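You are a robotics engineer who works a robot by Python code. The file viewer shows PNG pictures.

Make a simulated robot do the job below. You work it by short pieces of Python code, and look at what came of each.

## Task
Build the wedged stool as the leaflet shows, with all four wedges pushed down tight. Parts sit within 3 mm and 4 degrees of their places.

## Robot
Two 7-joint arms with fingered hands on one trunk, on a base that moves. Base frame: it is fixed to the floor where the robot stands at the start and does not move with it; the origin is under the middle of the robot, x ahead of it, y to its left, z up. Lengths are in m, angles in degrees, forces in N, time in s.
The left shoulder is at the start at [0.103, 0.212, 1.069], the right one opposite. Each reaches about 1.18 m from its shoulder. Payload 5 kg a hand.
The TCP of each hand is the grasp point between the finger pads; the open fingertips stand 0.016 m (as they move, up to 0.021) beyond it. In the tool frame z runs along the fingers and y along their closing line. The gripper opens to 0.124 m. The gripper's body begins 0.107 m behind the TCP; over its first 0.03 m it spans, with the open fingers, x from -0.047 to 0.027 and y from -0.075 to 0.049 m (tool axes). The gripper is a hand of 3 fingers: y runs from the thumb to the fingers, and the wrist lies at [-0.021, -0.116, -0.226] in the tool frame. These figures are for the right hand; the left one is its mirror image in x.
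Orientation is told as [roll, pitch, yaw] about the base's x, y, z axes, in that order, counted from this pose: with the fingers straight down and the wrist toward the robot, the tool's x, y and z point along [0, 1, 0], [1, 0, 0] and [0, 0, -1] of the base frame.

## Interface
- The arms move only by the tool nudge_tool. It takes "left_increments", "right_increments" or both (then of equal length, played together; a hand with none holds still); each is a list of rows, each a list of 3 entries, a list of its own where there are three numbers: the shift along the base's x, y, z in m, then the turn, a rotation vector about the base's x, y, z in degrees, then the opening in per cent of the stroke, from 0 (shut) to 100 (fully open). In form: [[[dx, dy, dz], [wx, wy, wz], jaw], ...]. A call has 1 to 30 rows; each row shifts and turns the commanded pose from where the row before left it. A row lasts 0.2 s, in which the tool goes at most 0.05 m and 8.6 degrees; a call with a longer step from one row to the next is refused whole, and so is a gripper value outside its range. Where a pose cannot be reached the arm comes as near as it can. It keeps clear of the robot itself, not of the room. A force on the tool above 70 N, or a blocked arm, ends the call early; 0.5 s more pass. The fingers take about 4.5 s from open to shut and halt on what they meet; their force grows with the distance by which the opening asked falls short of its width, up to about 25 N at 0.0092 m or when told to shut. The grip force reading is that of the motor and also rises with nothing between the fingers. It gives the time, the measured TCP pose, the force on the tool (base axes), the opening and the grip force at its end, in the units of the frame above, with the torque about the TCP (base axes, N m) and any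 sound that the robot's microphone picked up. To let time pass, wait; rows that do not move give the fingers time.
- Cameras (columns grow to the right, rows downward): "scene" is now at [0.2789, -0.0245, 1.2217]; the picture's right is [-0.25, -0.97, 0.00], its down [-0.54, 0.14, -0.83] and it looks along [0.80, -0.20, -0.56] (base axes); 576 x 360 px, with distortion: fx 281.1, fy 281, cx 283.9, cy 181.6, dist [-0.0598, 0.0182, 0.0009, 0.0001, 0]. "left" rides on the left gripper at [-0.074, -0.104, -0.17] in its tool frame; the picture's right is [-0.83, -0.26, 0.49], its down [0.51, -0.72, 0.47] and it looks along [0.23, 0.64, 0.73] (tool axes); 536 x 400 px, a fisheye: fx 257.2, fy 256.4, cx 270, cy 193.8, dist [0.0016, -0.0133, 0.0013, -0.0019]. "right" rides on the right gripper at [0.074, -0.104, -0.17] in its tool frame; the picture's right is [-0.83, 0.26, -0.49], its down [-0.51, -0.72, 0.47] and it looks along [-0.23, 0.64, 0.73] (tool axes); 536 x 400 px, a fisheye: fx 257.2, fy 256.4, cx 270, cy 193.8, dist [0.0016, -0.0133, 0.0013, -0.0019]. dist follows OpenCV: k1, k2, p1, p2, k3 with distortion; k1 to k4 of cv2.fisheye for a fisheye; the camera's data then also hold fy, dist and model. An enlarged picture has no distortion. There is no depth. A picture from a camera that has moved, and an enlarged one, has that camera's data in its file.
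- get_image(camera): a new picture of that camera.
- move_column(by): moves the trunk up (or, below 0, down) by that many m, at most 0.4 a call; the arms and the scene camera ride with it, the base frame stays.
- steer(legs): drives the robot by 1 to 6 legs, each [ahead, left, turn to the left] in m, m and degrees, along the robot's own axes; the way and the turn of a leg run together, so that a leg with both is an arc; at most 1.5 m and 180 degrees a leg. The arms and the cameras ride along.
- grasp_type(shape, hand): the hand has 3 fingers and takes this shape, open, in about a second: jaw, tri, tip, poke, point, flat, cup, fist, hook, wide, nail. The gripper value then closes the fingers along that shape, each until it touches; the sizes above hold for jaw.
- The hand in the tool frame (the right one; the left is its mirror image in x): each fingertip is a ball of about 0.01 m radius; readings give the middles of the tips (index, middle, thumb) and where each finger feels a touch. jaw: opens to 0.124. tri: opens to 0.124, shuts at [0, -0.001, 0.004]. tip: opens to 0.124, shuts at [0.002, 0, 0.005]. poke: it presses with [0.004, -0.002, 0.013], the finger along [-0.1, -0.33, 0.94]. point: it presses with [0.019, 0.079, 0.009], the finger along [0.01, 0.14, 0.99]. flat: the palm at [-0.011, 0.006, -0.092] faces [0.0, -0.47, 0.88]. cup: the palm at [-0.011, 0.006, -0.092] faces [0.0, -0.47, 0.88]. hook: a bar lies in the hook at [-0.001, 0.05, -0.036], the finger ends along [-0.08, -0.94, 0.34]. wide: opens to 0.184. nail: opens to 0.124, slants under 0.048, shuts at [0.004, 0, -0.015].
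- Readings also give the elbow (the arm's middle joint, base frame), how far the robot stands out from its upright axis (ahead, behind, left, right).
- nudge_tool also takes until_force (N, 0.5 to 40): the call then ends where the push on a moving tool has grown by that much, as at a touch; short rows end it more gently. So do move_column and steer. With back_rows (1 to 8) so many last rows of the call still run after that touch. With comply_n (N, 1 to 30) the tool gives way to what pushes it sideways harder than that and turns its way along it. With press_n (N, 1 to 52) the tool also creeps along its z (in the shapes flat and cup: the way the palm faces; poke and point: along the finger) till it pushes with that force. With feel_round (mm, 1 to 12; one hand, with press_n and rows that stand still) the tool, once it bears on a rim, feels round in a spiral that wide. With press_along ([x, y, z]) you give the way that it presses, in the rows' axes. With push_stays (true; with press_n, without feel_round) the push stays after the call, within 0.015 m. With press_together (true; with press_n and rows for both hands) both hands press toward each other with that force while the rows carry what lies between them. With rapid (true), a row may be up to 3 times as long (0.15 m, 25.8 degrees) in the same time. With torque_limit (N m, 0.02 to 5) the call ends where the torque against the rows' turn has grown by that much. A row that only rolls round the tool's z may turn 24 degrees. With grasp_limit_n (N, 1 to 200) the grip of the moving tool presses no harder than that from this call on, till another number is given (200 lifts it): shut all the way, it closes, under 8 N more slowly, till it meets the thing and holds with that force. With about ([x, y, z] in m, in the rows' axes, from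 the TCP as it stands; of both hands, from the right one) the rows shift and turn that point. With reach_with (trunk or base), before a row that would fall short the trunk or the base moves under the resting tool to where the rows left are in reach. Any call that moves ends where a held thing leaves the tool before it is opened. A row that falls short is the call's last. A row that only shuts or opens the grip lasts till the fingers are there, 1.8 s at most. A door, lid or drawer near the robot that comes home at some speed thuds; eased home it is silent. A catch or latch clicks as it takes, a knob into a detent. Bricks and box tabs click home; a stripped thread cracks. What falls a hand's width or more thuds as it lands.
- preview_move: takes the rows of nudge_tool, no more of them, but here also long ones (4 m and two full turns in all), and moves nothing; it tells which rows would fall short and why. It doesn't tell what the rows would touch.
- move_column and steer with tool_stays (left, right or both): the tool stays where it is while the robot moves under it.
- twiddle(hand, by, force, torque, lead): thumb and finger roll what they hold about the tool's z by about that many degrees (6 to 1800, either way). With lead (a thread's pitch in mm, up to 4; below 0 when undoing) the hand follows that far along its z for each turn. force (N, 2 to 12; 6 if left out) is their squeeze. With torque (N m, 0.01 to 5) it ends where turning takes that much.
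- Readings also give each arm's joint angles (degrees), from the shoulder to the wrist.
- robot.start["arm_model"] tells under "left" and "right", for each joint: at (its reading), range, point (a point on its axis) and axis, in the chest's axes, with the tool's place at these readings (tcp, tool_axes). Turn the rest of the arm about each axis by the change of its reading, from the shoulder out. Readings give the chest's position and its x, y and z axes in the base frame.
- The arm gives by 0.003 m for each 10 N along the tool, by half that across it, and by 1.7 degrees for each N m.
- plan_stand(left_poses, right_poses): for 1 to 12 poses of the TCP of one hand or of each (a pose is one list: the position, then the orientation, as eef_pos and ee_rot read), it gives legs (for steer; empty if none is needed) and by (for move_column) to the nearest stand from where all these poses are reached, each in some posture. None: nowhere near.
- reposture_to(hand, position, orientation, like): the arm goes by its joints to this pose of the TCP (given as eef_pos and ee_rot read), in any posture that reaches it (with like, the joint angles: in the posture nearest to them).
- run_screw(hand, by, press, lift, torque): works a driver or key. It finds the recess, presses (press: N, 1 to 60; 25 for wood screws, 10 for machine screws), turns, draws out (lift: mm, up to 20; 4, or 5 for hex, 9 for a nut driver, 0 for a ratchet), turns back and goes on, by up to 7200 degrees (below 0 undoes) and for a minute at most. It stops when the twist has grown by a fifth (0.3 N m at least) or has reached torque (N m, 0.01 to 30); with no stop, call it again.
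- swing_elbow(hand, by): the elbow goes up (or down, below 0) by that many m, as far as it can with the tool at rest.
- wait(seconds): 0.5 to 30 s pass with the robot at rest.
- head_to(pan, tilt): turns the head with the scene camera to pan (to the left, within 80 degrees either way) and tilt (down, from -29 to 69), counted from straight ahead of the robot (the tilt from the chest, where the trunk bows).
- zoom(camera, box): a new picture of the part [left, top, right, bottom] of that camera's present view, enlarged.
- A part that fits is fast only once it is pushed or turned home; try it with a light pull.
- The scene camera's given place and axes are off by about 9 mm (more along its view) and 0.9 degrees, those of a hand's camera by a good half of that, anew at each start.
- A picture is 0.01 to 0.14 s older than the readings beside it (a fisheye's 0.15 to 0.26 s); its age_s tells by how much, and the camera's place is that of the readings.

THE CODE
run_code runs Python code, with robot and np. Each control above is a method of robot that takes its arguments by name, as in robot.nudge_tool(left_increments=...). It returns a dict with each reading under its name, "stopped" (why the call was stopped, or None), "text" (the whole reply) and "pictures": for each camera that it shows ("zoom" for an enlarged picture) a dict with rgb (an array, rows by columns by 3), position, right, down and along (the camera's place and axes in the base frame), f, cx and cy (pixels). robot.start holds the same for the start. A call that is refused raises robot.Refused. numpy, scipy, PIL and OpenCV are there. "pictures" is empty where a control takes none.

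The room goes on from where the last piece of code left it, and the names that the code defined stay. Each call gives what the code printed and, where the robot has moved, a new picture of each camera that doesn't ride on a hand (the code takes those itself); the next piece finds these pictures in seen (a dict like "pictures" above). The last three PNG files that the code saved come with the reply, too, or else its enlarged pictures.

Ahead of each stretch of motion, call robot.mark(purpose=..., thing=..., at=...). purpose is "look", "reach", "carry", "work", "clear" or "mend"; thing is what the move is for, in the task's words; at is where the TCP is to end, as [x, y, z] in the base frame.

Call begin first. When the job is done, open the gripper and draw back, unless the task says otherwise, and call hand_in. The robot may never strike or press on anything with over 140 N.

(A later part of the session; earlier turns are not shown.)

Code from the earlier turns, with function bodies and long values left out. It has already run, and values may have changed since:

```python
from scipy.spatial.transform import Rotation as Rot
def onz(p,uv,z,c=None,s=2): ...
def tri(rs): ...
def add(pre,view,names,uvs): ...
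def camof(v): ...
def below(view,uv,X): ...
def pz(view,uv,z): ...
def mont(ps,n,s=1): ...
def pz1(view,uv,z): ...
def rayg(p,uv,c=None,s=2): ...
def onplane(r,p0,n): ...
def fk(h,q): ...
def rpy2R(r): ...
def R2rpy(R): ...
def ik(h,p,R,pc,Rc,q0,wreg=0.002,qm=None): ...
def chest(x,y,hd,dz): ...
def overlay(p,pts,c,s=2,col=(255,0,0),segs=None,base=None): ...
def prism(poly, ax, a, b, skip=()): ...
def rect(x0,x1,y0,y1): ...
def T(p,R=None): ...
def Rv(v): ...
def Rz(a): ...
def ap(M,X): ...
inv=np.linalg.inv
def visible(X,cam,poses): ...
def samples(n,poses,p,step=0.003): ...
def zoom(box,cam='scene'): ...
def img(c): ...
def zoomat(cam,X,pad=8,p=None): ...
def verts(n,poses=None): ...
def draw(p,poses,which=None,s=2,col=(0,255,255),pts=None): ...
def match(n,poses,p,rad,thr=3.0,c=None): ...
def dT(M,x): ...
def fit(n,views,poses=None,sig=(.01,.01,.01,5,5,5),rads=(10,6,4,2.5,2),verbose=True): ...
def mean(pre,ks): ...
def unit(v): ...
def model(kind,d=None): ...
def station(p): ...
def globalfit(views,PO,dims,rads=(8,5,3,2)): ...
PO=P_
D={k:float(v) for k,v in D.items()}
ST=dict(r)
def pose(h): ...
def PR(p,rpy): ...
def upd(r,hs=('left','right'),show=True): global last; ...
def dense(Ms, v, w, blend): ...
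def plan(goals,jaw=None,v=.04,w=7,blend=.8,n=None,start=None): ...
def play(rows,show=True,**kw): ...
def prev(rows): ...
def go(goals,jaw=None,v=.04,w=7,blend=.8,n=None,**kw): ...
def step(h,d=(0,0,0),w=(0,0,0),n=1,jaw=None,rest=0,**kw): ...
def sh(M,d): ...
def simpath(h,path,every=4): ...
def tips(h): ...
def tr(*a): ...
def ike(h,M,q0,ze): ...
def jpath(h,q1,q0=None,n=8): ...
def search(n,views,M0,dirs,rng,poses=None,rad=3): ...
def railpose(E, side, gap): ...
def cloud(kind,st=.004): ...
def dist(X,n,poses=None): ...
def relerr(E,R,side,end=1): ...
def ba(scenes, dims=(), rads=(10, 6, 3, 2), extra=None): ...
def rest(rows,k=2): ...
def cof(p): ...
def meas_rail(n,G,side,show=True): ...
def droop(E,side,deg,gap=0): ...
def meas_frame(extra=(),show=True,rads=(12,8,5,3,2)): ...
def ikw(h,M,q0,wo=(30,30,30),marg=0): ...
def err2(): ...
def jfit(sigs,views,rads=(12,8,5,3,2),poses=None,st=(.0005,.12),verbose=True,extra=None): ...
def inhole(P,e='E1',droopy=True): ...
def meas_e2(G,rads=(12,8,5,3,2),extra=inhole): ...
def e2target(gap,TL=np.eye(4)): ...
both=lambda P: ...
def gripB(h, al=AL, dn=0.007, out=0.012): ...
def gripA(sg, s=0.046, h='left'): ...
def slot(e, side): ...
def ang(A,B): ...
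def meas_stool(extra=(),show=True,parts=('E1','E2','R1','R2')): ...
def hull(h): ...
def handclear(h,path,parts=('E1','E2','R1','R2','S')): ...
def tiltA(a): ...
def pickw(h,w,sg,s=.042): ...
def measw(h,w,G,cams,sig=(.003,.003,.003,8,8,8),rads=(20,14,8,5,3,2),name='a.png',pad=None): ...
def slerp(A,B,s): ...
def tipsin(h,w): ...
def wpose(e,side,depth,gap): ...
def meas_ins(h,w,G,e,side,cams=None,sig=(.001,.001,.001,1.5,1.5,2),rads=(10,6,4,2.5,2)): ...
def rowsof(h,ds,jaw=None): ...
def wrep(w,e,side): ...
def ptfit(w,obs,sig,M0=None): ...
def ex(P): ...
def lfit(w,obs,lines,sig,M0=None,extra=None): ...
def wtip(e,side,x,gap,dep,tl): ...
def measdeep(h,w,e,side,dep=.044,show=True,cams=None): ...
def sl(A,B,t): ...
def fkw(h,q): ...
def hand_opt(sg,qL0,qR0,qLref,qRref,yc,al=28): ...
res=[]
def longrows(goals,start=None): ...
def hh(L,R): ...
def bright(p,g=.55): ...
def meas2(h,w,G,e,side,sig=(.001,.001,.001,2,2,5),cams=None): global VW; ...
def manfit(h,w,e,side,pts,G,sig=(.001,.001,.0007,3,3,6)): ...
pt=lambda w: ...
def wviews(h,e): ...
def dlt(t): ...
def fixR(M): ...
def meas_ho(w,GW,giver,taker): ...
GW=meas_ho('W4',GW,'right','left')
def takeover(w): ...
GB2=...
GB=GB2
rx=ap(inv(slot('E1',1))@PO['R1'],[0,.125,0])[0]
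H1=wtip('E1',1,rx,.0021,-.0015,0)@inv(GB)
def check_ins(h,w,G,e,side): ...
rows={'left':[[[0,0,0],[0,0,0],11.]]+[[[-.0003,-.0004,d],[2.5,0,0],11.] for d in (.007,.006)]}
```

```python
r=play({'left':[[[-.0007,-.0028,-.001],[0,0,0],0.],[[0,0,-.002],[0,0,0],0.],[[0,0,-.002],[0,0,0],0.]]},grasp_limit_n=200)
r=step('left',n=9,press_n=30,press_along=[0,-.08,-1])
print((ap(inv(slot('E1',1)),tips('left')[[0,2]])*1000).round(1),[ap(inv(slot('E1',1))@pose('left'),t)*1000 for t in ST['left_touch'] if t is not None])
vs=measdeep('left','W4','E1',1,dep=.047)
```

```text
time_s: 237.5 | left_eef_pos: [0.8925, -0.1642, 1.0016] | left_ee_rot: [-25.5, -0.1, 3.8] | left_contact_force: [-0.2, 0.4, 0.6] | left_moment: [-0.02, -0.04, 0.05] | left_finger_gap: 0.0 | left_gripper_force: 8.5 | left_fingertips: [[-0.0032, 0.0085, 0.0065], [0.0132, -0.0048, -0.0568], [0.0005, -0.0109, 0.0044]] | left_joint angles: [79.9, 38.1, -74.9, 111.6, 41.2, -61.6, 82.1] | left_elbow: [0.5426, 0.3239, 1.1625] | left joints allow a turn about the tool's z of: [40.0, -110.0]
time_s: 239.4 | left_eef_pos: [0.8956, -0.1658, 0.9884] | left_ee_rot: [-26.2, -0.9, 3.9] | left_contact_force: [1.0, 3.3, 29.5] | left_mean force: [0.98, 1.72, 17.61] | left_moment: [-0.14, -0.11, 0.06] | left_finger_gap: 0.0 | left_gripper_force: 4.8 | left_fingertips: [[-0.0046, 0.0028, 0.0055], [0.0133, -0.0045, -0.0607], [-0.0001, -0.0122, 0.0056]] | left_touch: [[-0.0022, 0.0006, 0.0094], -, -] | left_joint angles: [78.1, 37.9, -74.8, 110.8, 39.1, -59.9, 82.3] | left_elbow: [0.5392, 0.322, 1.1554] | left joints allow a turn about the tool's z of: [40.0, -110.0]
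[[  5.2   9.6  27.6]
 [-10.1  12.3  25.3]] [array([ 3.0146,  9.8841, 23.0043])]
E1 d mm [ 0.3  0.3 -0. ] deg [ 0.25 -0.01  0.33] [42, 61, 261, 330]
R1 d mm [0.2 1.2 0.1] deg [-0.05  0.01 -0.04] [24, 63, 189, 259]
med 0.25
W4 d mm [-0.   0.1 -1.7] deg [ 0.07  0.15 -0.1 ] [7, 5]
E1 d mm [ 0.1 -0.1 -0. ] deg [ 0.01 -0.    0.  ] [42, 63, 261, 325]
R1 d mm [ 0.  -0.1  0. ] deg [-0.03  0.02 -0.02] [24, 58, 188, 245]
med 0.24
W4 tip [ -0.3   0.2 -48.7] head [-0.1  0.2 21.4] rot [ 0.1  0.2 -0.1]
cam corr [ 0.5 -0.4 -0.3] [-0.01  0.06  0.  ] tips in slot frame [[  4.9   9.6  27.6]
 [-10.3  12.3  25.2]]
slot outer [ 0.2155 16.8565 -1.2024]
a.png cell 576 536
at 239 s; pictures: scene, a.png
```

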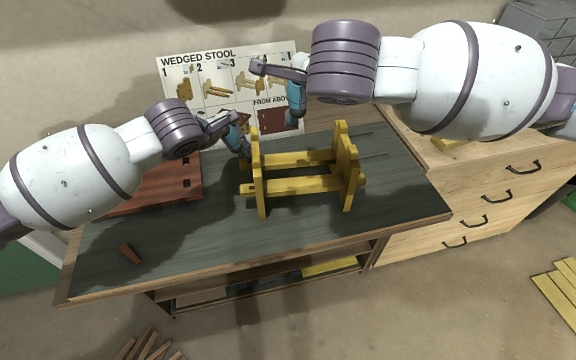

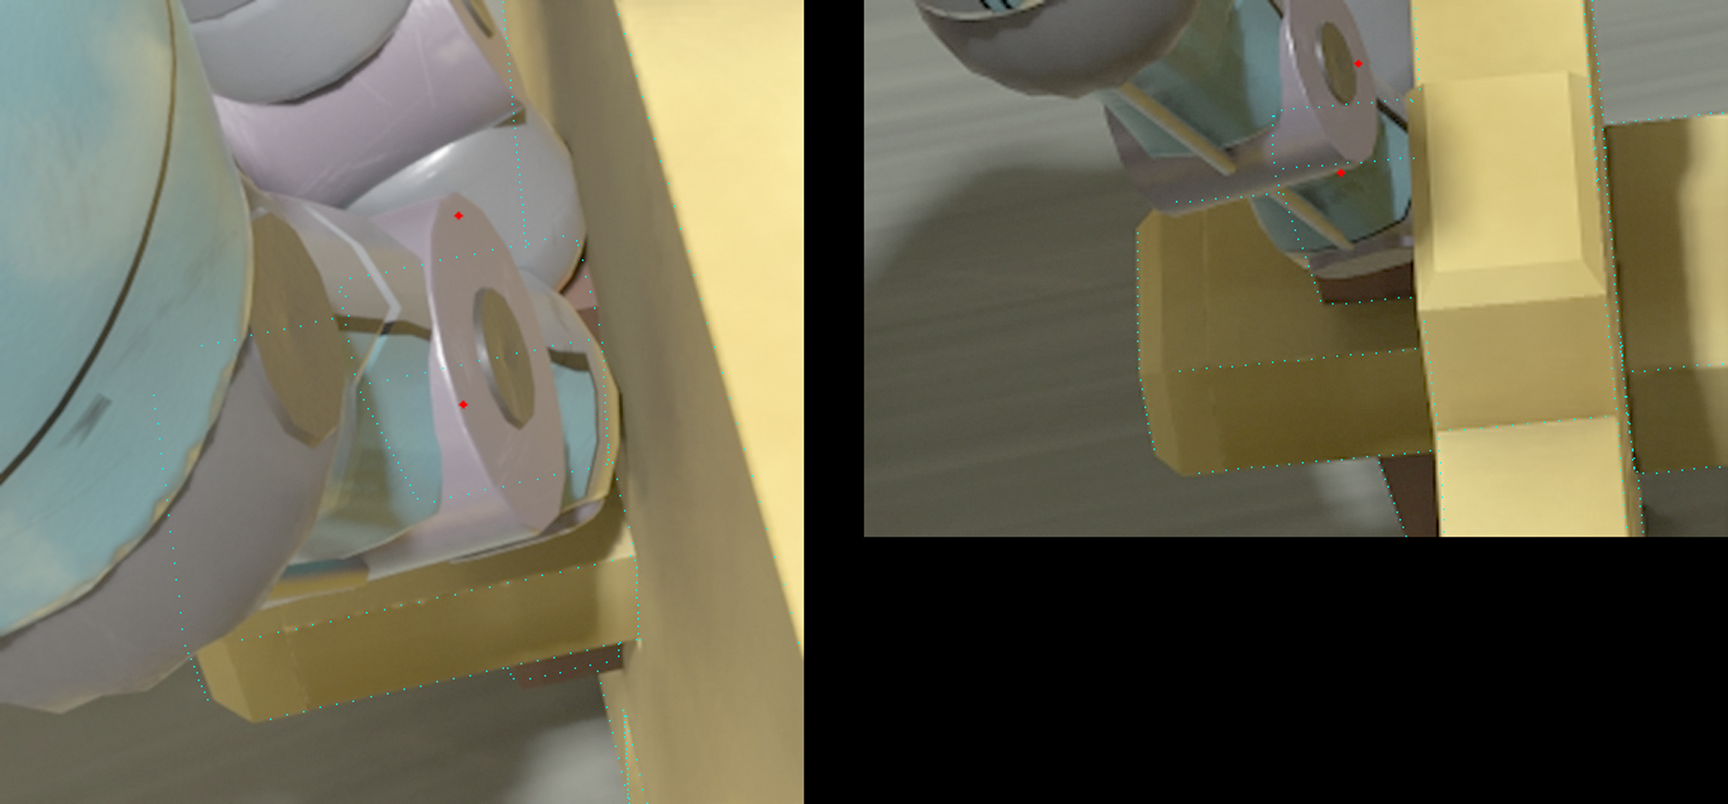

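```python
z1=bright(zoomat('scene',verts('W1'),10)); PO.update(jfit({'W1':(.003,.003,.0001,.05,.05,3)},[z1],rads=(14,8,5,3,2)))
zS=zoomat('scene',verts('S'),10); PO.update(jfit({'S':(.005,.005,.0001,.02,.02,2)},[zS],rads=(20,14,8,5,3,2))); print(PO['S'][:3,3],ang(PO['S']) if 0 else np.degrees(np.arctan2(PO['S'][1,0],PO['S'][0,0])))
mont([draw(z1,PO,['W1'],s=1),draw(zS,PO,['S'],s=1)],'a.png',1.3)
HP1=PO['W1']@gripA(1,s=.044,h='right'); print(HP1[:3,3],R2rpy(HP1[:3,:3]))
for p,rpy in [([.88,-.03,1.08],(15,-15,-20)),([.88,0.0,1.06],(10,-15,-25)),([.87,0.03,1.06],(15,-15,-30))]:
    HR=PR(p,rpy); W_=HR@GW; HL=W_@gripB('left',al=30)
    print(p,rpy,HL[:3,3],R2rpy(HL[:3,:3]).round(0),ike('left',HL,res[0][1][:7],1.15),ike('right',HR,res[0][1][7:],1.2),handclear('left',[HL]),handclear('right',[HR]))
    prev(longrows({'right':[PR([.82,-.1,1.12],(10,-8,-25)),sh(HP1,[0,0,.06]),HP1,sh(HP1,[0,0,.06]),HR]}))
```

```text
W1 d mm [-0.3 -0.2  0. ] deg [0.   0.   0.03] [90]
med 0.18
S d mm [ 3.4  1.5 -0. ] deg [-0.   -0.    0.84] [364]
med 0.17
[0.9236 0.1258 0.8907] 7.165686091589732
a.png cell 576 358
[0.6955 0.1259 0.863 ] [  0.0004   0.0025 -43.6132]
[0.88, -0.03, 1.08] (15, -15, -20) [0.8779 0.0157 1.0975] [-74.  70.  27.] (array([ 62.,  56., -46., 106.,  97., -58., 119.]), np.float64(0.0), array([0.39, 0.42, 1.15])) (array([  89.,   20.,  -81.,  113., -159.,  104.,  -72.]), np.float64(0.0), array([ 0.71, -0.49,  1.2 ])) [0.13] [0.123]
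preview: right hand would fall short: row 1, 2, 3, 4, 5 (row 1: the arm would meet the other arm; short by 0.037 m and 3.0 degrees; the last pose is in reach with the trunk moved by -0.05 m; with reach_with the robot looks for a place from which the rows are in reach)
right fingertips at the last pose, as now bent (base frame): [[0.898, -0.036, 1.102], [0.855, -0.05, 1.129], [0.856, -0.024, 1.09]]
[0.88, 0.0, 1.06] (10, -15, -25) [0.8835 0.0468 1.0738] [-86.  74.   9.] (array([ 62.,  56., -48.,  97., 110., -62., 103.]), np.float64(0.0), array([0.4 , 0.42, 1.15])) (array([  89.,   13.,  -84.,  105., -158.,  111.,  -70.]), np.float64(0.0), array([ 0.72, -0.42,  1.2 ])) [0.1] [0.145]
preview: right hand would fall short: row 1, 2, 3, 4, 5 (row 1: the arm would meet the other arm; short by 0.037 m and 3.0 degrees; the last pose is in reach with the trunk moved by -0.05 m; with reach_with the robot looks for a place from which the rows are in reach)
right fingertips at the last pose, as now bent (base frame): [[0.898, -0.006, 1.081], [0.855, -0.013, 1.111], [0.857, 0.01, 1.07]]
[0.87, 0.03, 1.06] (15, -15, -30) [0.8759 0.0753 1.0775] [-74.  70.  17.] (array([ 61.,  56., -44.,  96., 108., -68.,  98.]), np.float64(0.0), array([0.39, 0.42, 1.15])) (array([  89.,    9.,  -85.,  103., -159.,  113.,  -62.]), np.float64(0.0), array([ 0.72, -0.4 ,  1.2 ])) [0.11] [0.149]
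preview: right hand would fall short: row 1, 2, 3, 4, 5 (row 1: the arm would meet the other arm; short by 0.037 m and 3.0 degrees; the last pose is in reach with the trunk moved by -0.05 m; with reach_with the robot looks for a place from which the rows are in reach)
right fingertips at the last pose, as now bent (base frame): [[0.887, 0.022, 1.082], [0.842, 0.015, 1.109], [0.848, 0.041, 1.07]]
at 239 s; pictures: scene, a.png
```

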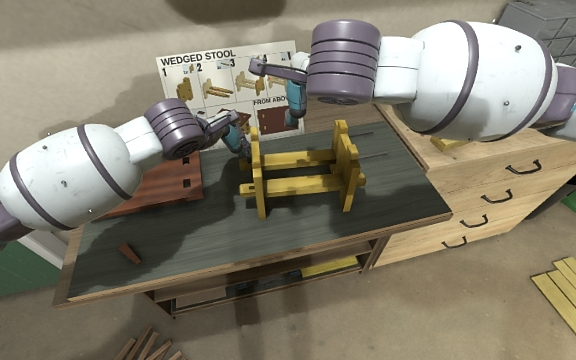

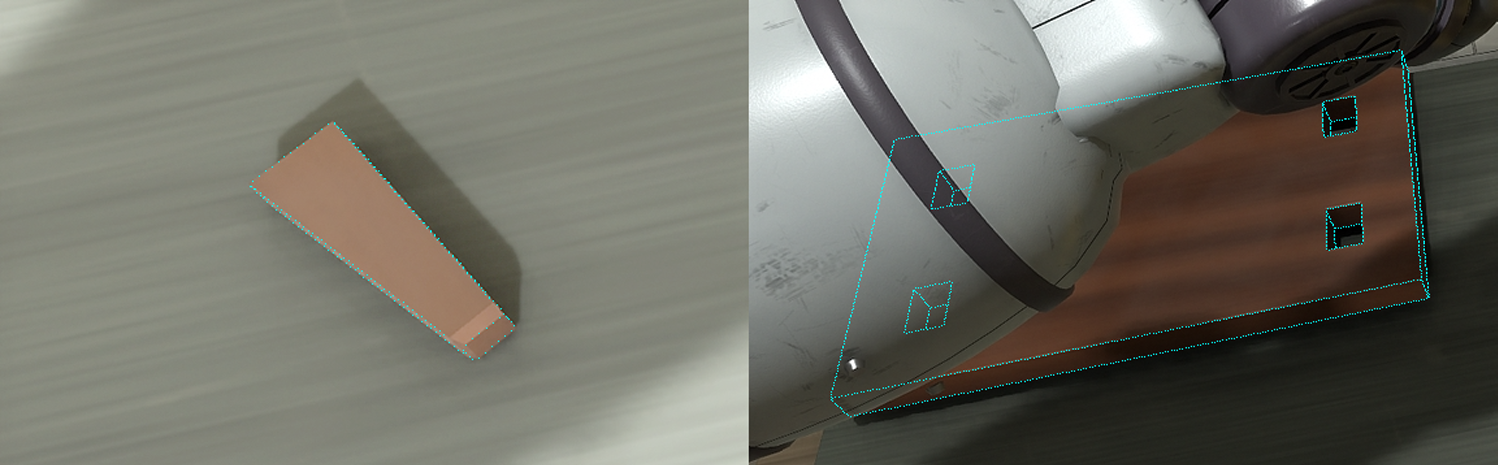

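```python
L0=pose('left'); R0=pose('right')
HR=PR([.87,-.04,1.08],(15,-12,-22)); Wn=HR@GW; HLg=Wn@gripB('left',al=30); print(R2rpy(HLg[:3,:3]))
HLp=T([.88,.27,1.14],HLg[:3,:3])
prev(longrows({'left':[sh(L0,[0,.03,.07]),HLp,HLp,HLp,HLp,HLp,HLg@T([0,0,-.075]),HLg],'right':[R0,PR([.80,-.1,1.12],(10,-8,-25)),sh(HP1,[0,0,.06]),HP1,sh(HP1,[0,0,.06]),PR([.80,.02,1.03],(10,-8,-30)),HR,HR]}))
Hv=sh(HP1,[0,0,.04])
rows,path=plan({'left':[sh(L0,[0,.02,.06]),T([.89,.03,1.11],sl(L0,HLp,.4)),HLp],'right':[PR([.81,-.12,1.13],(10,-8,-25)),sh(HP1,[.02,-.04,.13]),Hv]},jaw={'left':lambda s:0 if s<.1 else 22},v=.04,w=7)
z3=lambda h:[[[0,0,0],[0,0,0],rows[h][-1][2] if h=='left' else 20.]]*4
rows={'left':rows['left']+z3('left'),'right':z3('right')+rows['right']}; path={'left':path['left']+[path['left'][-1]]*4,'right':[R0]*4+path['right']}
print(len(rows['left']),handclear('left',path['left']),handclear('right',path['right']),[hh(a,b) for a,b in zip(path['left'],path['right'])]); t=prev(rows); simpath('right',path['right']); simpath('left',path['left'])
```

```text
[-66.8605  72.2898  31.492 ]
preview: every row is in reach
left fingertips at the last pose, as now bent (base frame): [[0.876, 0.0, 1.082], [0.847, 0.062, 1.091], [0.867, -0.002, 1.095]]
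right fingertips at the last pose, as now bent (base frame): [[0.889, -0.047, 1.101], [0.847, -0.06, 1.13], [0.847, -0.033, 1.092]]
21 [0.004 0.008 0.017 0.038 0.071 0.105 0.139 0.174 0.186 0.186 0.184 0.183 0.182 0.181 0.181 0.181 0.182 0.184 0.184 0.184 0.184 0.184] [0.102 0.102 0.102 0.102 0.102 0.094 0.081 0.068 0.066 0.075 0.086 0.089 0.098 0.114 0.135 0.152 0.14  0.129 0.11  0.095 0.088 0.086] [0.059, 0.066, 0.075, 0.079, 0.109, 0.136, 0.156, 0.167, 0.172, 0.171, 0.174, 0.175, 0.168, 0.163, 0.16, 0.16, 0.156, 0.151, 0.154, 0.166, 0.17, 0.171]
preview: every row is in reach
left fingertips at the last pose, as now bent (base frame): [[0.886, 0.265, 1.123], [0.857, 0.327, 1.133], [0.877, 0.262, 1.136]]
right fingertips at the last pose, as now bent (base frame): [[0.716, 0.114, 0.918], [0.684, 0.119, 0.96], [0.682, 0.143, 0.92]]
0 [  89.   54.  -73.  134. -146.   91.  -82.] 0.0 elbow [ 0.59 -0.74  1.26] wrist [ 0.68 -0.31  1.32]
4 [  89.   54.  -73.  134. -146.   91.  -82.] 0.0 elbow [ 0.59 -0.74  1.26] wrist [ 0.68 -0.31  1.32]
8 [  91.   36.  -75.  129. -145.  110.  -72.] 0.0 elbow [ 0.68 -0.61  1.24] wrist [ 0.66 -0.18  1.33]
12 [ 103.   17.  -92.  118. -129.  115.  -48.] 0.0 elbow [ 0.73 -0.46  1.3 ] wrist [ 0.64 -0.02  1.29]
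16 [ 102.   -0.  -98.  102. -118.  115.  -33.] 0.0 elbow [ 0.73 -0.31  1.29] wrist [0.62 0.11 1.24]
20 [  94.  -10. -103.   89. -120.  111.  -30.] 0.0 elbow [ 0.7  -0.24  1.23] wrist [0.6  0.19 1.14]
21 [  94.  -11. -104.   88. -120.  111.  -30.] 0.0 elbow [ 0.69 -0.23  1.23] wrist [0.6  0.19 1.13]
0 [ 78.  38. -75. 111.  39. -60.  82.] 0.0 elbow [0.54 0.32 1.15] wrist [ 0.77 -0.06  1.18]
4 [ 82.  45. -69. 113.  54. -62.  82.] 0.0 elbow [0.51 0.37 1.2 ] wrist [0.78 0.02 1.26]
8 [ 80.  57. -61. 107.  81. -62.  83.] 0.0 elbow [0.44 0.43 1.22] wrist [0.8  0.18 1.29]
12 [ 76.  64. -56.  96. 103. -66.  84.] 0.0 elbow [0.38 0.46 1.23] wrist [0.8  0.33 1.29]
16 [ 74.  68. -54.  84. 120. -73.  89.] 0.0 elbow [0.35 0.47 1.24] wrist [0.79 0.46 1.27]
20 [ 74.  68. -53.  83. 121. -74.  90.] 0.0 elbow [0.35 0.47 1.24] wrist [0.79 0.47 1.27]
21 [ 74.  68. -53.  83. 121. -74.  90.] 0.0 elbow [0.35 0.47 1.24] wrist [0.79 0.47 1.27]
at 239 s; pictures: scene
```

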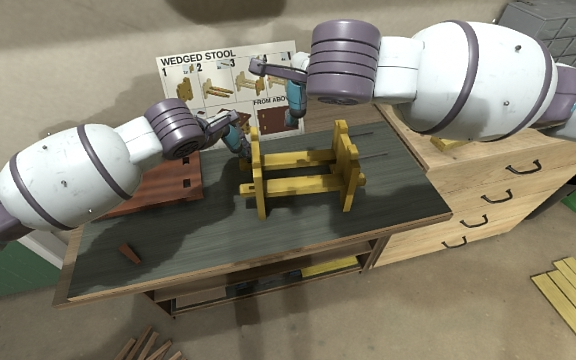

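```python
rows['left']=[[[0,.001,.012],[0,0,0],0.]]+rows['left']; rows['right']=[[[0,0,0],[0,0,0],20.]]+rows['right']
robot.mark(purpose='reach',thing='wedge',at=[float(x) for x in HP1[:3,3]])
r=play(rest(rows,2))
vs4=[bright(zoomat('right',verts('W1'),25)),bright(zoomat('scene',verts('W1'),14))]
PO.update(jfit({'W1':(.003,.003,.0001,.05,.05,3)},vs4,rads=(20,14,8,5,3,2))); print(tipsin('right','W1'),vs4[0]['dc'])
mont([draw(z,PO,['W1'],s=1,pts=tips('right')) for z in vs4],'a.png',1.3)
```

```text
time_s: 244.4 | left_eef_pos: [0.8795, 0.2709, 1.1386] | left_ee_rot: [-67.9, 72.7, 29.7] | left_contact_force: [-0.2, -0.5, -0.7] | left_mean force: [-0.33, -0.05, -0.3] | left_moment: [0.04, 0.0, 0.0] | left_finger_gap: 0.026 | left_gripper_force: 0.0 | left_fingertips: [[-0.0019, 0.0227, 0.006], [0.0131, -0.0038, -0.0562], [0.0, -0.0241, 0.0037]] | left_joint angles: [74.6, 67.8, -54.1, 82.0, 122.4, -74.4, 88.8] | left_elbow: [0.3531, 0.4675, 1.2436] | right_eef_pos: [0.6972, 0.1242, 0.9019] | right_ee_rot: [0.2, 0.0, -43.4] | right_contact_force: [-0.6, -0.4, 0.8] | right_mean force: [-0.11, 0.28, 0.39] | right_moment: [0.02, 0.02, 0.03] | right_finger_gap: 0.0248 | right_gripper_force: 0.0 | right_fingertips: [[0.0047, 0.0224, -0.0149], [-0.0137, -0.0051, -0.0565], [0.0012, -0.0233, -0.0167]] | right_joint angles: [90.5, -9.9, -100.9, 88.1, -124.7, 113.6, -32.2] | right_elbow: [0.691, -0.2378, 1.2003] | left joints allow a turn about the tool's z of: [180.0, -60.0] | right joints allow a turn about the tool's z of: [220.0, -140.0]
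W1 d mm [ 0.2 -1.5  0. ] deg [ 0.    0.   -0.06] [64, 75]
med 0.32
[[-41.8 -16.6 -40.7]
 [-43.6  28.7 -47.7]] [-0.0002  0.0002  0.0001 -0.0005 -0.0007  0.    ]
a.png cell 576 536
at 244 s; pictures: scene, a.png
```

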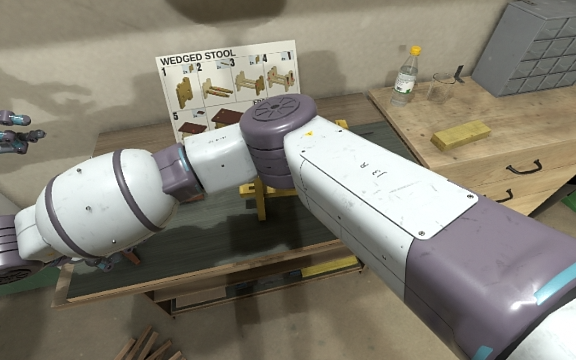

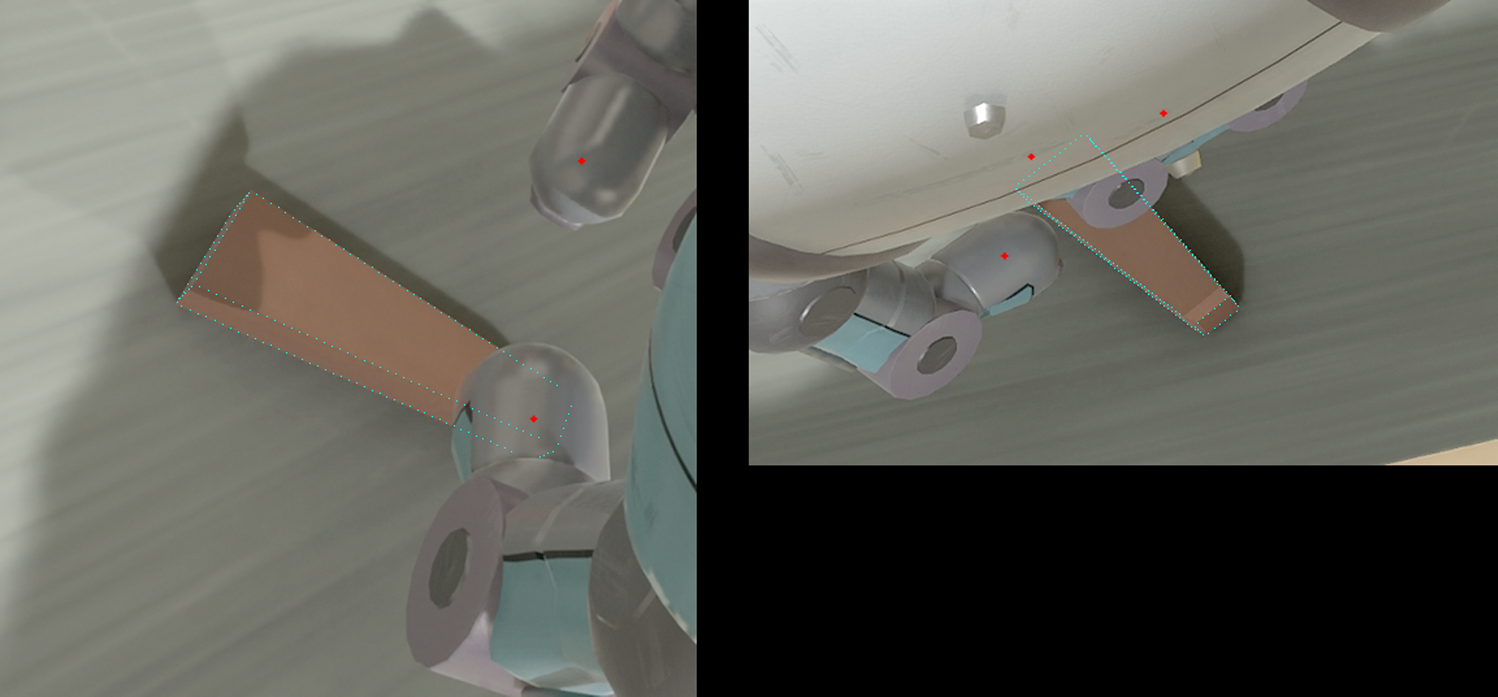

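```python
G=pickw('right','W1',1,s=.044)
GW,vs=measw('right','W1',G,['right','scene'],sig=(.003,.003,.003,8,8,10),rads=(30,20,14,8,5,3,2)); print(tipsin('right','W1'))
```

```text
time_s: 246.7 | right_eef_pos: [0.6974, 0.126, 0.8661] | right_ee_rot: [0.2, 0.1, -43.4] | right_contact_force: [0.4, -0.7, 0.9] | right_mean force: [0.11, -0.19, -0.09] | right_moment: [-0.01, 0.01, -0.02] | right_finger_gap: 0.0248 | right_gripper_force: 0.0 | right_fingertips: [[0.0047, 0.0224, -0.0149], [-0.0137, -0.0051, -0.0565], [0.0012, -0.0233, -0.0167]] | right_joint angles: [86.0, -9.9, -100.8, 85.9, -129.7, 113.2, -33.9] | right_elbow: [0.6799, -0.2367, 1.1677] | right joints allow a turn about the tool's z of: [250.0, -140.0]
time_s: 248.9 | right_eef_pos: [0.6954, 0.1258, 0.8653] | right_ee_rot: [0.3, 0.0, -43.4] | right_contact_force: [1.1, -0.5, 3.6] | right_mean force: [0.27, -0.59, 3.15] | right_moment: [0.01, -0.02, 0.02] | right_finger_gap: 0.0077 | right_gripper_force: 4.7 | right_fingertips: [[0.0062, 0.0108, -0.0139], [-0.0128, -0.0037, -0.0677], [0.0027, -0.018, -0.0172]] | right_touch: [[0.0068, 0.0039, -0.0126], -, [0.0043, -0.0105, -0.0152]] | right_joint angles: [85.9, -9.9, -100.9, 85.8, -129.8, 113.1, -33.8] | right_elbow: [0.6799, -0.2367, 1.1677] | right joints allow a turn about the tool's z of: [250.0, -140.0]
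time_s: 250.0 | right_eef_pos: [0.696, 0.1266, 0.8872] | right_ee_rot: [0.2, 0.1, -43.4] | right_contact_force: [0.2, -0.1, -0.8] | right_mean force: [-0.72, 0.04, 0.44] | right_moment: [0.06, 0.03, 0.0] | right_finger_gap: 0.007 | right_gripper_force: 4.8 | right_fingertips: [[0.0062, 0.0108, -0.0139], [-0.0128, -0.0037, -0.0677], [0.0027, -0.018, -0.0172]] | right_touch: [[0.0053, 0.003, -0.014], -, [0.0035, -0.0104, -0.0139]] | right_joint angles: [87.4, -9.6, -99.6, 87.4, -128.4, 114.6, -33.7] | right_elbow: [0.6825, -0.2406, 1.177] | right joints allow a turn about the tool's z of: [250.0, -130.0]
W1 d mm [-3.7  2.8  0. ] deg [-3.53  2.62  1.6 ] [60, 14]
med 0.38
a.png cell 576 536
[[-0.0812  0.0476  0.9956  0.0461]
 [ 0.0101 -0.9988  0.0485  0.0068]
 [ 0.9966  0.014   0.0806 -0.0095]]
[[ -1.1  -6.  -39.9]
 [ -4.4  22.6 -45.1]]
at 250 s; pictures: scene, a.png
```

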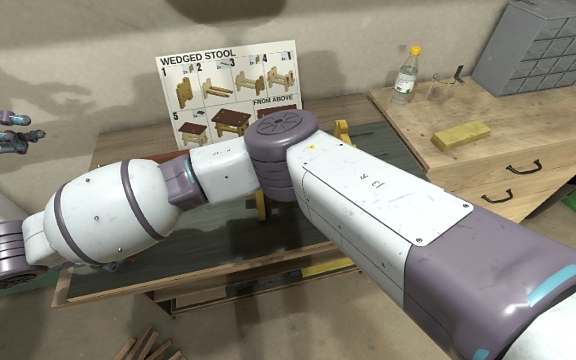

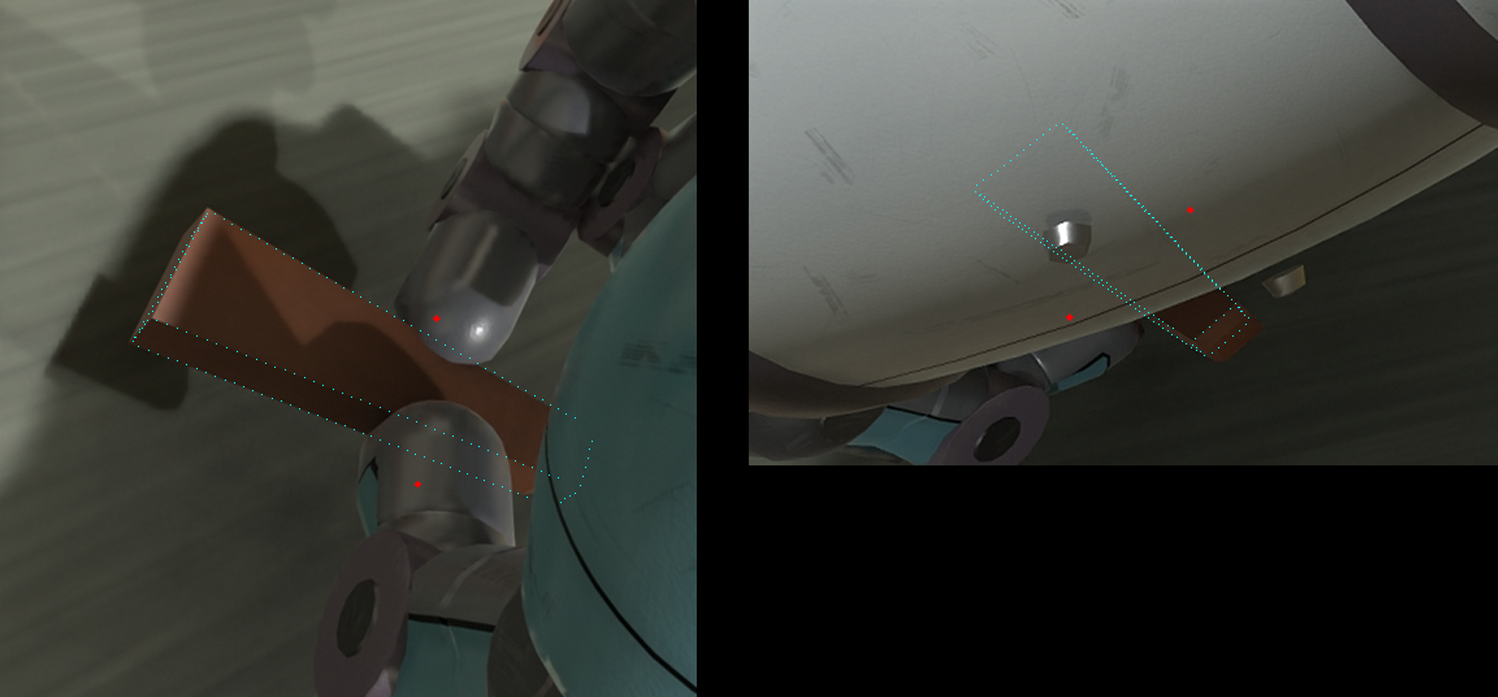

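```python
GW=fixR([[-0.0177,0.0283,0.9994,0.0477],[-0.0276,-0.9992,0.0278,0.0044],[0.9995,-0.0271,0.0185,-0.0094]])
GW,vs=measw('right','W1',GW,['right'],sig=(.002,.001,.001,4,4,4),rads=(12,8,5,3,2)); print(tipsin('right','W1'))
HLg=HR@GW@gripB('left',al=30); HLw=HLg@T([0,0,-.06]); R0=pose('right')
rows,path=plan({'left':[sh(HLw,[0,.08,0.01]),HLw],'right':[sh(R0,[.015,-.01,.07]),PR([.80,.02,1.04],(10,-8,-30)),HR]},v=.035,w=7)
rows={'left':[[[0,0,0],[0,0,0],22.]]*2+rows['left'],'right':rows['right']+[[[0,0,0],[0,0,0],0.]]*2}; path={'left':[path['left'][0]]*2+path['left'],'right':path['right']+[HR]*2}
print(len(rows['left']),handclear('left',path['left']).min(),handclear('right',path['right']).min(),[hh(a,b) for a,b in zip(path['left'],path['right'])]); t=prev(rows)
if 'every row' in t:
    robot.mark(purpose='carry',thing='wedge',at=[float(x) for x in HR[:3,3]])
    r=play(rest(rows,3))
    GW=meas_ho('W1',GW,'right','left')
```

```text
W1 d mm [ 0.3 -1.   1. ] deg [-0.89 -1.12  0.84] [59]
med 0.11
a.png cell 536 536
[[-0.0158  0.0136  0.9998  0.0472]
 [-0.0026 -0.9999  0.0135  0.0053]
 [ 0.9999 -0.0023  0.0158 -0.0104]]
[[ -2.9  -6.  -41. ]
 [ -6.1  22.7 -45. ]]
14 0.139 0.082 [0.175, 0.171, 0.166, 0.15, 0.139, 0.129, 0.122, 0.118, 0.116, 0.111, 0.11, 0.1, 0.084, 0.071, 0.064]
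preview: every row is in reach
left fingertips at the last pose, as now bent (base frame): [[0.87, 0.059, 1.083], [0.838, 0.114, 1.111], [0.854, 0.055, 1.127]]
right fingertips at the last pose, as now bent (base frame): [[0.878, -0.042, 1.098], [0.843, -0.063, 1.141], [0.85, -0.034, 1.094]]
time_s: 253.7 | left_eef_pos: [0.8589, 0.0605, 1.1049] | left_ee_rot: [-69.7, 71.9, 29.1] | left_contact_force: [0.3, -0.8, -0.6] | left_mean force: [-0.22, -0.07, 0.16] | left_moment: [0.0, 0.03, 0.03] | left_finger_gap: 0.026 | left_gripper_force: 0.1 | left_fingertips: [[-0.0019, 0.0227, 0.006], [0.0131, -0.0038, -0.0562], [0.0, -0.0241, 0.0037]] | left_joint angles: [72.0, 64.4, -58.9, 105.5, 109.0, -55.4, 111.3] | left_elbow: [0.3729, 0.4577, 1.2157] | right_eef_pos: [0.8702, -0.0397, 1.0815] | right_ee_rot: [15.0, -12.0, -22.3] | right_contact_force: [1.4, 0.4, 0.5] | right_mean force: [0.03, 0.2, -0.13] | right_moment: [0.01, 0.0, -0.01] | right_finger_gap: 0.007 | right_gripper_force: 4.4 | right_fingertips: [[0.0062, 0.0108, -0.0139], [-0.0128, -0.0037, -0.0677], [0.0027, -0.018, -0.0172]] | right_touch: [[0.006, 0.0041, -0.0142], -, [0.0031, -0.0093, -0.0138]] | right_joint angles: [116.0, 18.8, -109.0, 114.1, -136.1, 90.8, -46.7] | right_elbow: [0.7295, -0.4742, 1.4023] | left joints allow a turn about the tool's z of: [260.0, -100.0] | right joints allow a turn about the tool's z of: [260.0, -140.0]
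W1 d mm [-0.3  1.7 -1.1] deg [ 0.35 -0.73  0.37] [64]
med 0.13
[[ -4.5  -6.9 -42.2]
 [ -8.   21.8 -45.9]]
W1 d mm [0.9 0.1 0.4] deg [-0.01 -0.3   0.24] [69]
med 0.1
[[ 22.5  43.5  40.4]
 [-24.3  45.4  42.1]]
a.png cell 536 536
at 254 s; pictures: scene, a.png
```

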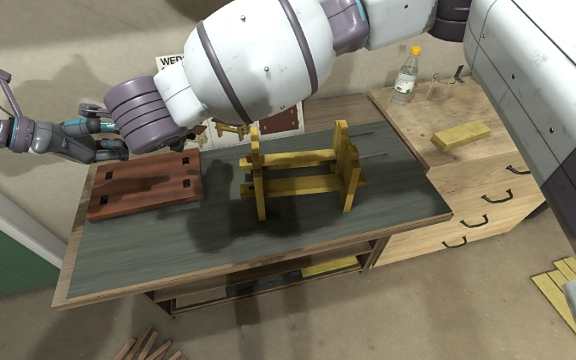

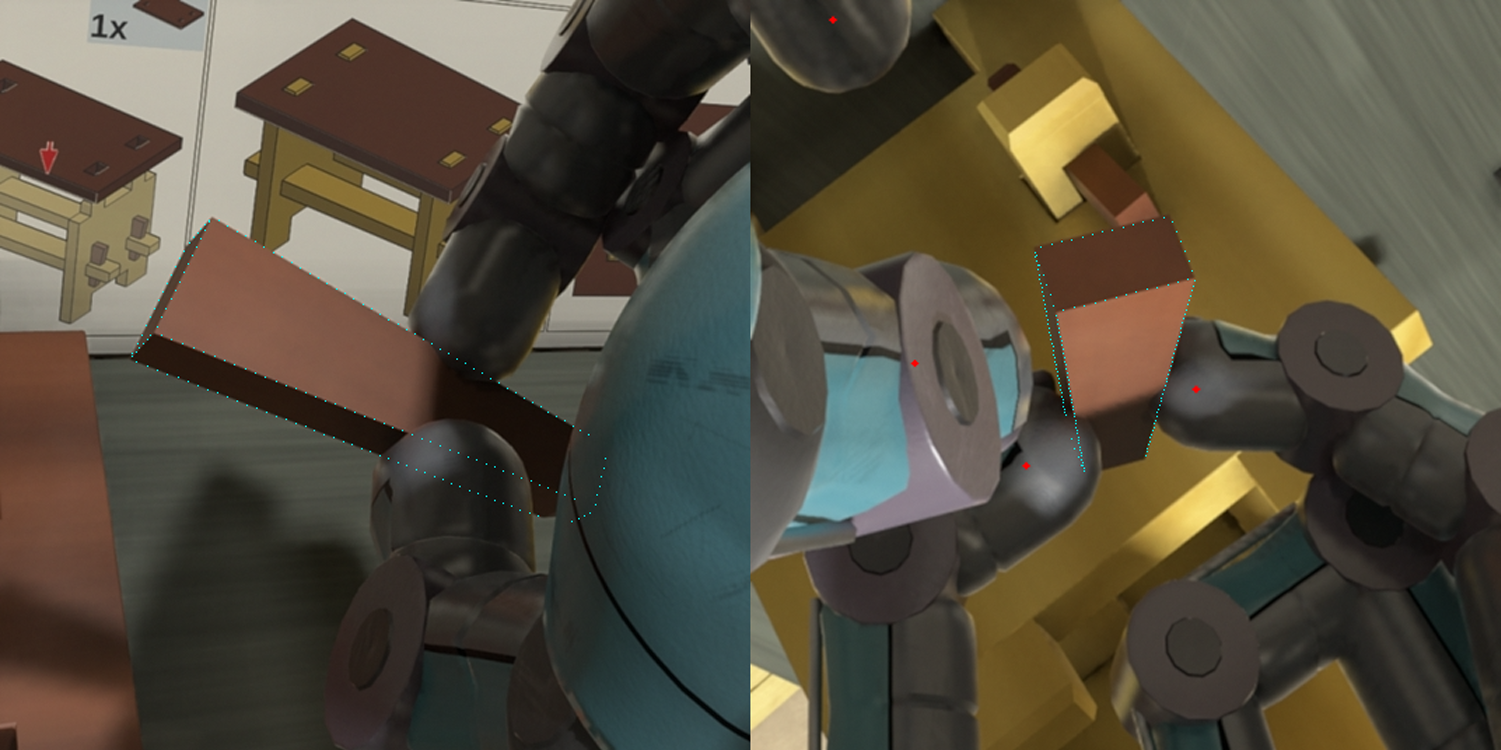

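```python
HB=PO['W1']@gripB('left',al=30,dn=.007,out=.0105)@T([0,.0012,0])
rows,path=plan({'left':[HB@T([0,0,-.03]),HB]},jaw={'left':22},v=.025); t=prev(rows)
if 'every row' in t:
    robot.mark(purpose='reach',thing='wedge',at=[float(x) for x in HB[:3,3]])
    r=play(rest(rows,2),show=('left','right'))
    GW=meas_ho('W1',GW,'right','left')
```

```text
preview: every row is in reach
left fingertips at the last pose, as now bent (base frame): [[0.885, 0.003, 1.076], [0.852, 0.057, 1.104], [0.869, -0.002, 1.12]]
time_s: 255.3 | left_eef_pos: [0.8764, 0.0057, 1.0973] | left_ee_rot: [-70.6, 70.5, 28.1] | left_contact_force: [0.1, -0.1, 0.2] | left_mean force: [-0.07, 0.04, -0.1] | left_moment: [-0.03, -0.01, 0.01] | left_finger_gap: 0.026 | left_gripper_force: 0.0 | left_fingertips: [[-0.0019, 0.0227, 0.006], [0.0131, -0.0038, -0.0562], [0.0, -0.0241, 0.0037]] | left_joint angles: [73.7, 59.4, -61.6, 106.4, 102.5, -52.4, 117.1] | left_elbow: [0.4079, 0.4377, 1.2039] | right_eef_pos: [0.8702, -0.0401, 1.0817] | right_ee_rot: [15.0, -12.0, -22.3] | right_contact_force: [-0.3, 0.2, 0.6] | right_mean force: [-0.04, -0.15, -0.2] | right_moment: [0.05, 0.03, 0.0] | right_finger_gap: 0.007 | right_gripper_force: 5.1 | right_fingertips: [[0.0062, 0.0108, -0.0139], [-0.0128, -0.0037, -0.0677], [0.0027, -0.018, -0.0172]] | right_touch: [[0.0066, 0.0036, -0.0143], -, [0.004, -0.0093, -0.0136]] | right_joint angles: [115.9, 18.8, -109.0, 114.1, -136.1, 90.8, -46.6] | right_elbow: [0.7286, -0.4777, 1.4027] | left joints allow a turn about the tool's z of: [60.0, -100.0]
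W1 d mm [ 0.1  0.1 -0.1] deg [0.27 0.   0.27] [43]
med 0.08
[[ -4.9  -6.8 -42.3]
 [ -8.3  22.  -45.9]]
W1 d mm [ 0.1 -0.5  0.6] deg [ 0.12 -0.11  0.05] [28]
med 0.28
[[ 26.8   8.   -4.9]
 [-20.   11.2  -3.6]]
a.png cell 536 536
at 255 s; pictures: scene, a.png
```

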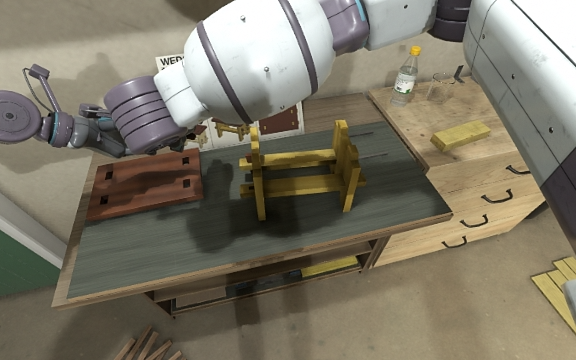

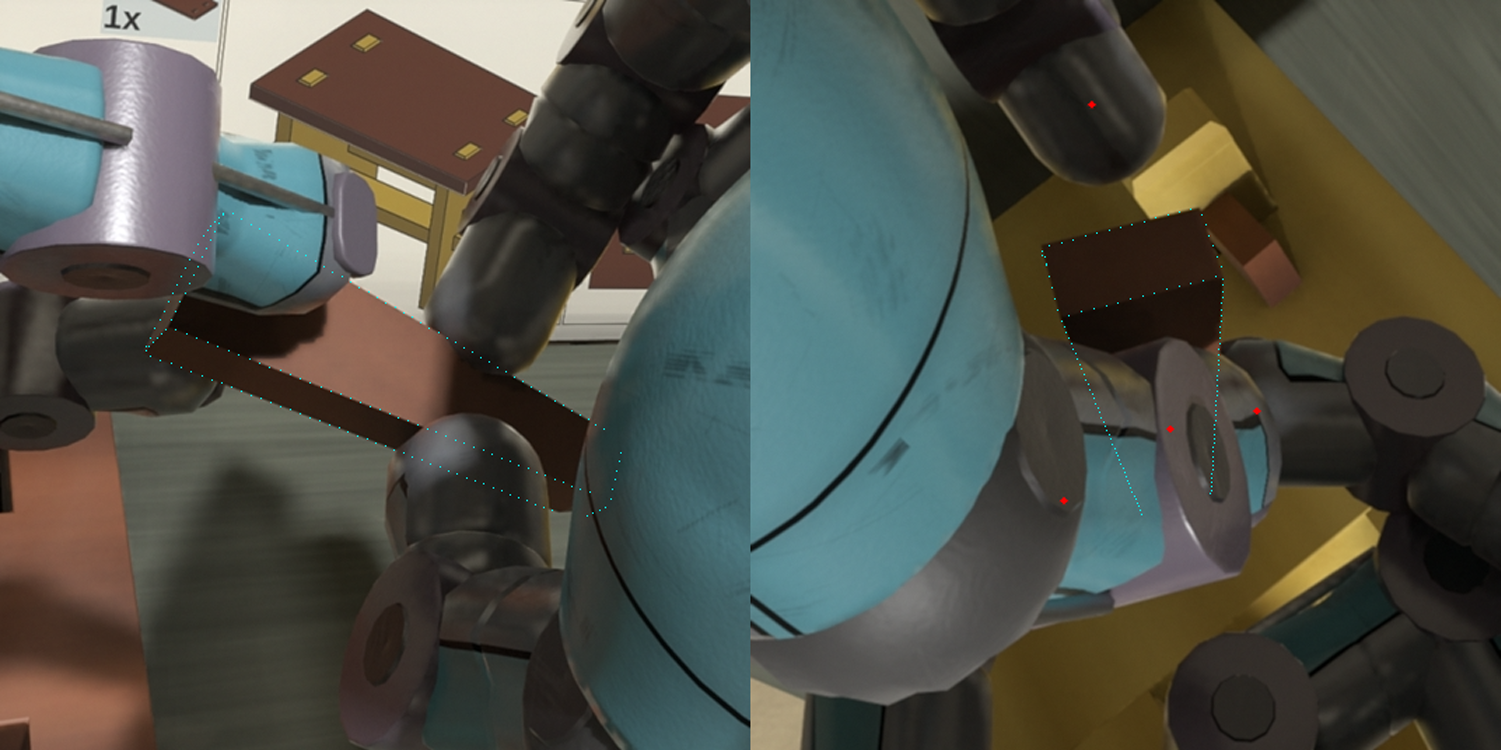

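```python
d=PO['W1'][:3,:3]@np.array([-.002,.003,-.004])
step('left',d,n=1,rest=1,show=False)
GB=takeover('W1')
```

```text
time_s: 257.9 | left_eef_pos: [0.871, 0.0019, 1.0979] | left_ee_rot: [-70.6, 70.4, 28.2] | left_contact_force: [-0.3, -0.8, 0.6] | left_mean force: [0.04, -0.33, -0.07] | left_moment: [-0.02, 0.03, 0.01] | left_finger_gap: 0.0035 | left_gripper_force: 14.7 | left_fingertips: [[-0.0023, 0.0101, 0.0052], [0.0137, -0.0063, -0.0659], [0.0004, -0.0138, 0.0034]] | left_touch: [[-0.0027, 0.0037, 0.0044], -, [0.0005, -0.0058, 0.0035]] | left_joint angles: [73.4, 59.8, -61.6, 107.3, 102.1, -52.1, 117.8] | left_elbow: [0.4049, 0.4377, 1.2052] | left joints allow a turn about the tool's z of: [60.0, -100.0]
time_s: 260.3 | left_eef_pos: [0.871, 0.0022, 1.0981] | left_ee_rot: [-70.8, 70.5, 28.1] | left_contact_force: [0.2, -0.5, 0.0] | left_mean force: [0.26, -0.15, 0.05] | left_moment: [-0.01, -0.03, 0.02] | left_finger_gap: 0.0036 | left_gripper_force: 15.2 | left_fingertips: [[-0.0023, 0.0101, 0.0052], [0.0126, -0.0023, -0.0705], [0.0004, -0.0138, 0.0034]] | left_touch: [[-0.0026, 0.0033, 0.0049], -, [0.0002, -0.0056, 0.0036]] | left_joint angles: [73.4, 59.8, -61.6, 107.4, 102.1, -52.1, 117.8] | left_elbow: [0.4049, 0.4377, 1.2052] | right_eef_pos: [0.8546, -0.0687, 1.1042] | right_ee_rot: [15.0, -12.0, -22.3] | right_contact_force: [0.4, -0.4, -0.7] | right_mean force: [0.0, 0.29, 0.78] | right_moment: [0.02, -0.02, -0.01] | right_finger_gap: 0.0249 | right_gripper_force: 0.0 | right_fingertips: [[0.0055, 0.0218, -0.0141], [-0.0131, -0.0045, -0.0573], [0.0033, -0.0241, -0.0156]] | right_joint angles: [117.9, 22.4, -108.3, 119.2, -135.0, 92.2, -46.6] | right_elbow: [0.7229, -0.5018, 1.4163] | right joints allow a turn about the tool's z of: [260.0, -130.0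]
W1 d mm [-1.2  2.5  6.8] deg [ -5.59 -22.6   -6.47] [27, 41]
med 0.24
a.png cell 536 536
[-0.0001 -0.0003  0.0001  0.0006 -0.0008  0.0002] [ 0.0005  0.0003 -0.0001 -0.0002  0.0007 -0.0008]
[[ 11.2  16.9 -13. ]
 [-12.   10.4 -11.8]]
[  0.747   -2.3947 -23.5793]
at 260 s; pictures: scene, a.png
```

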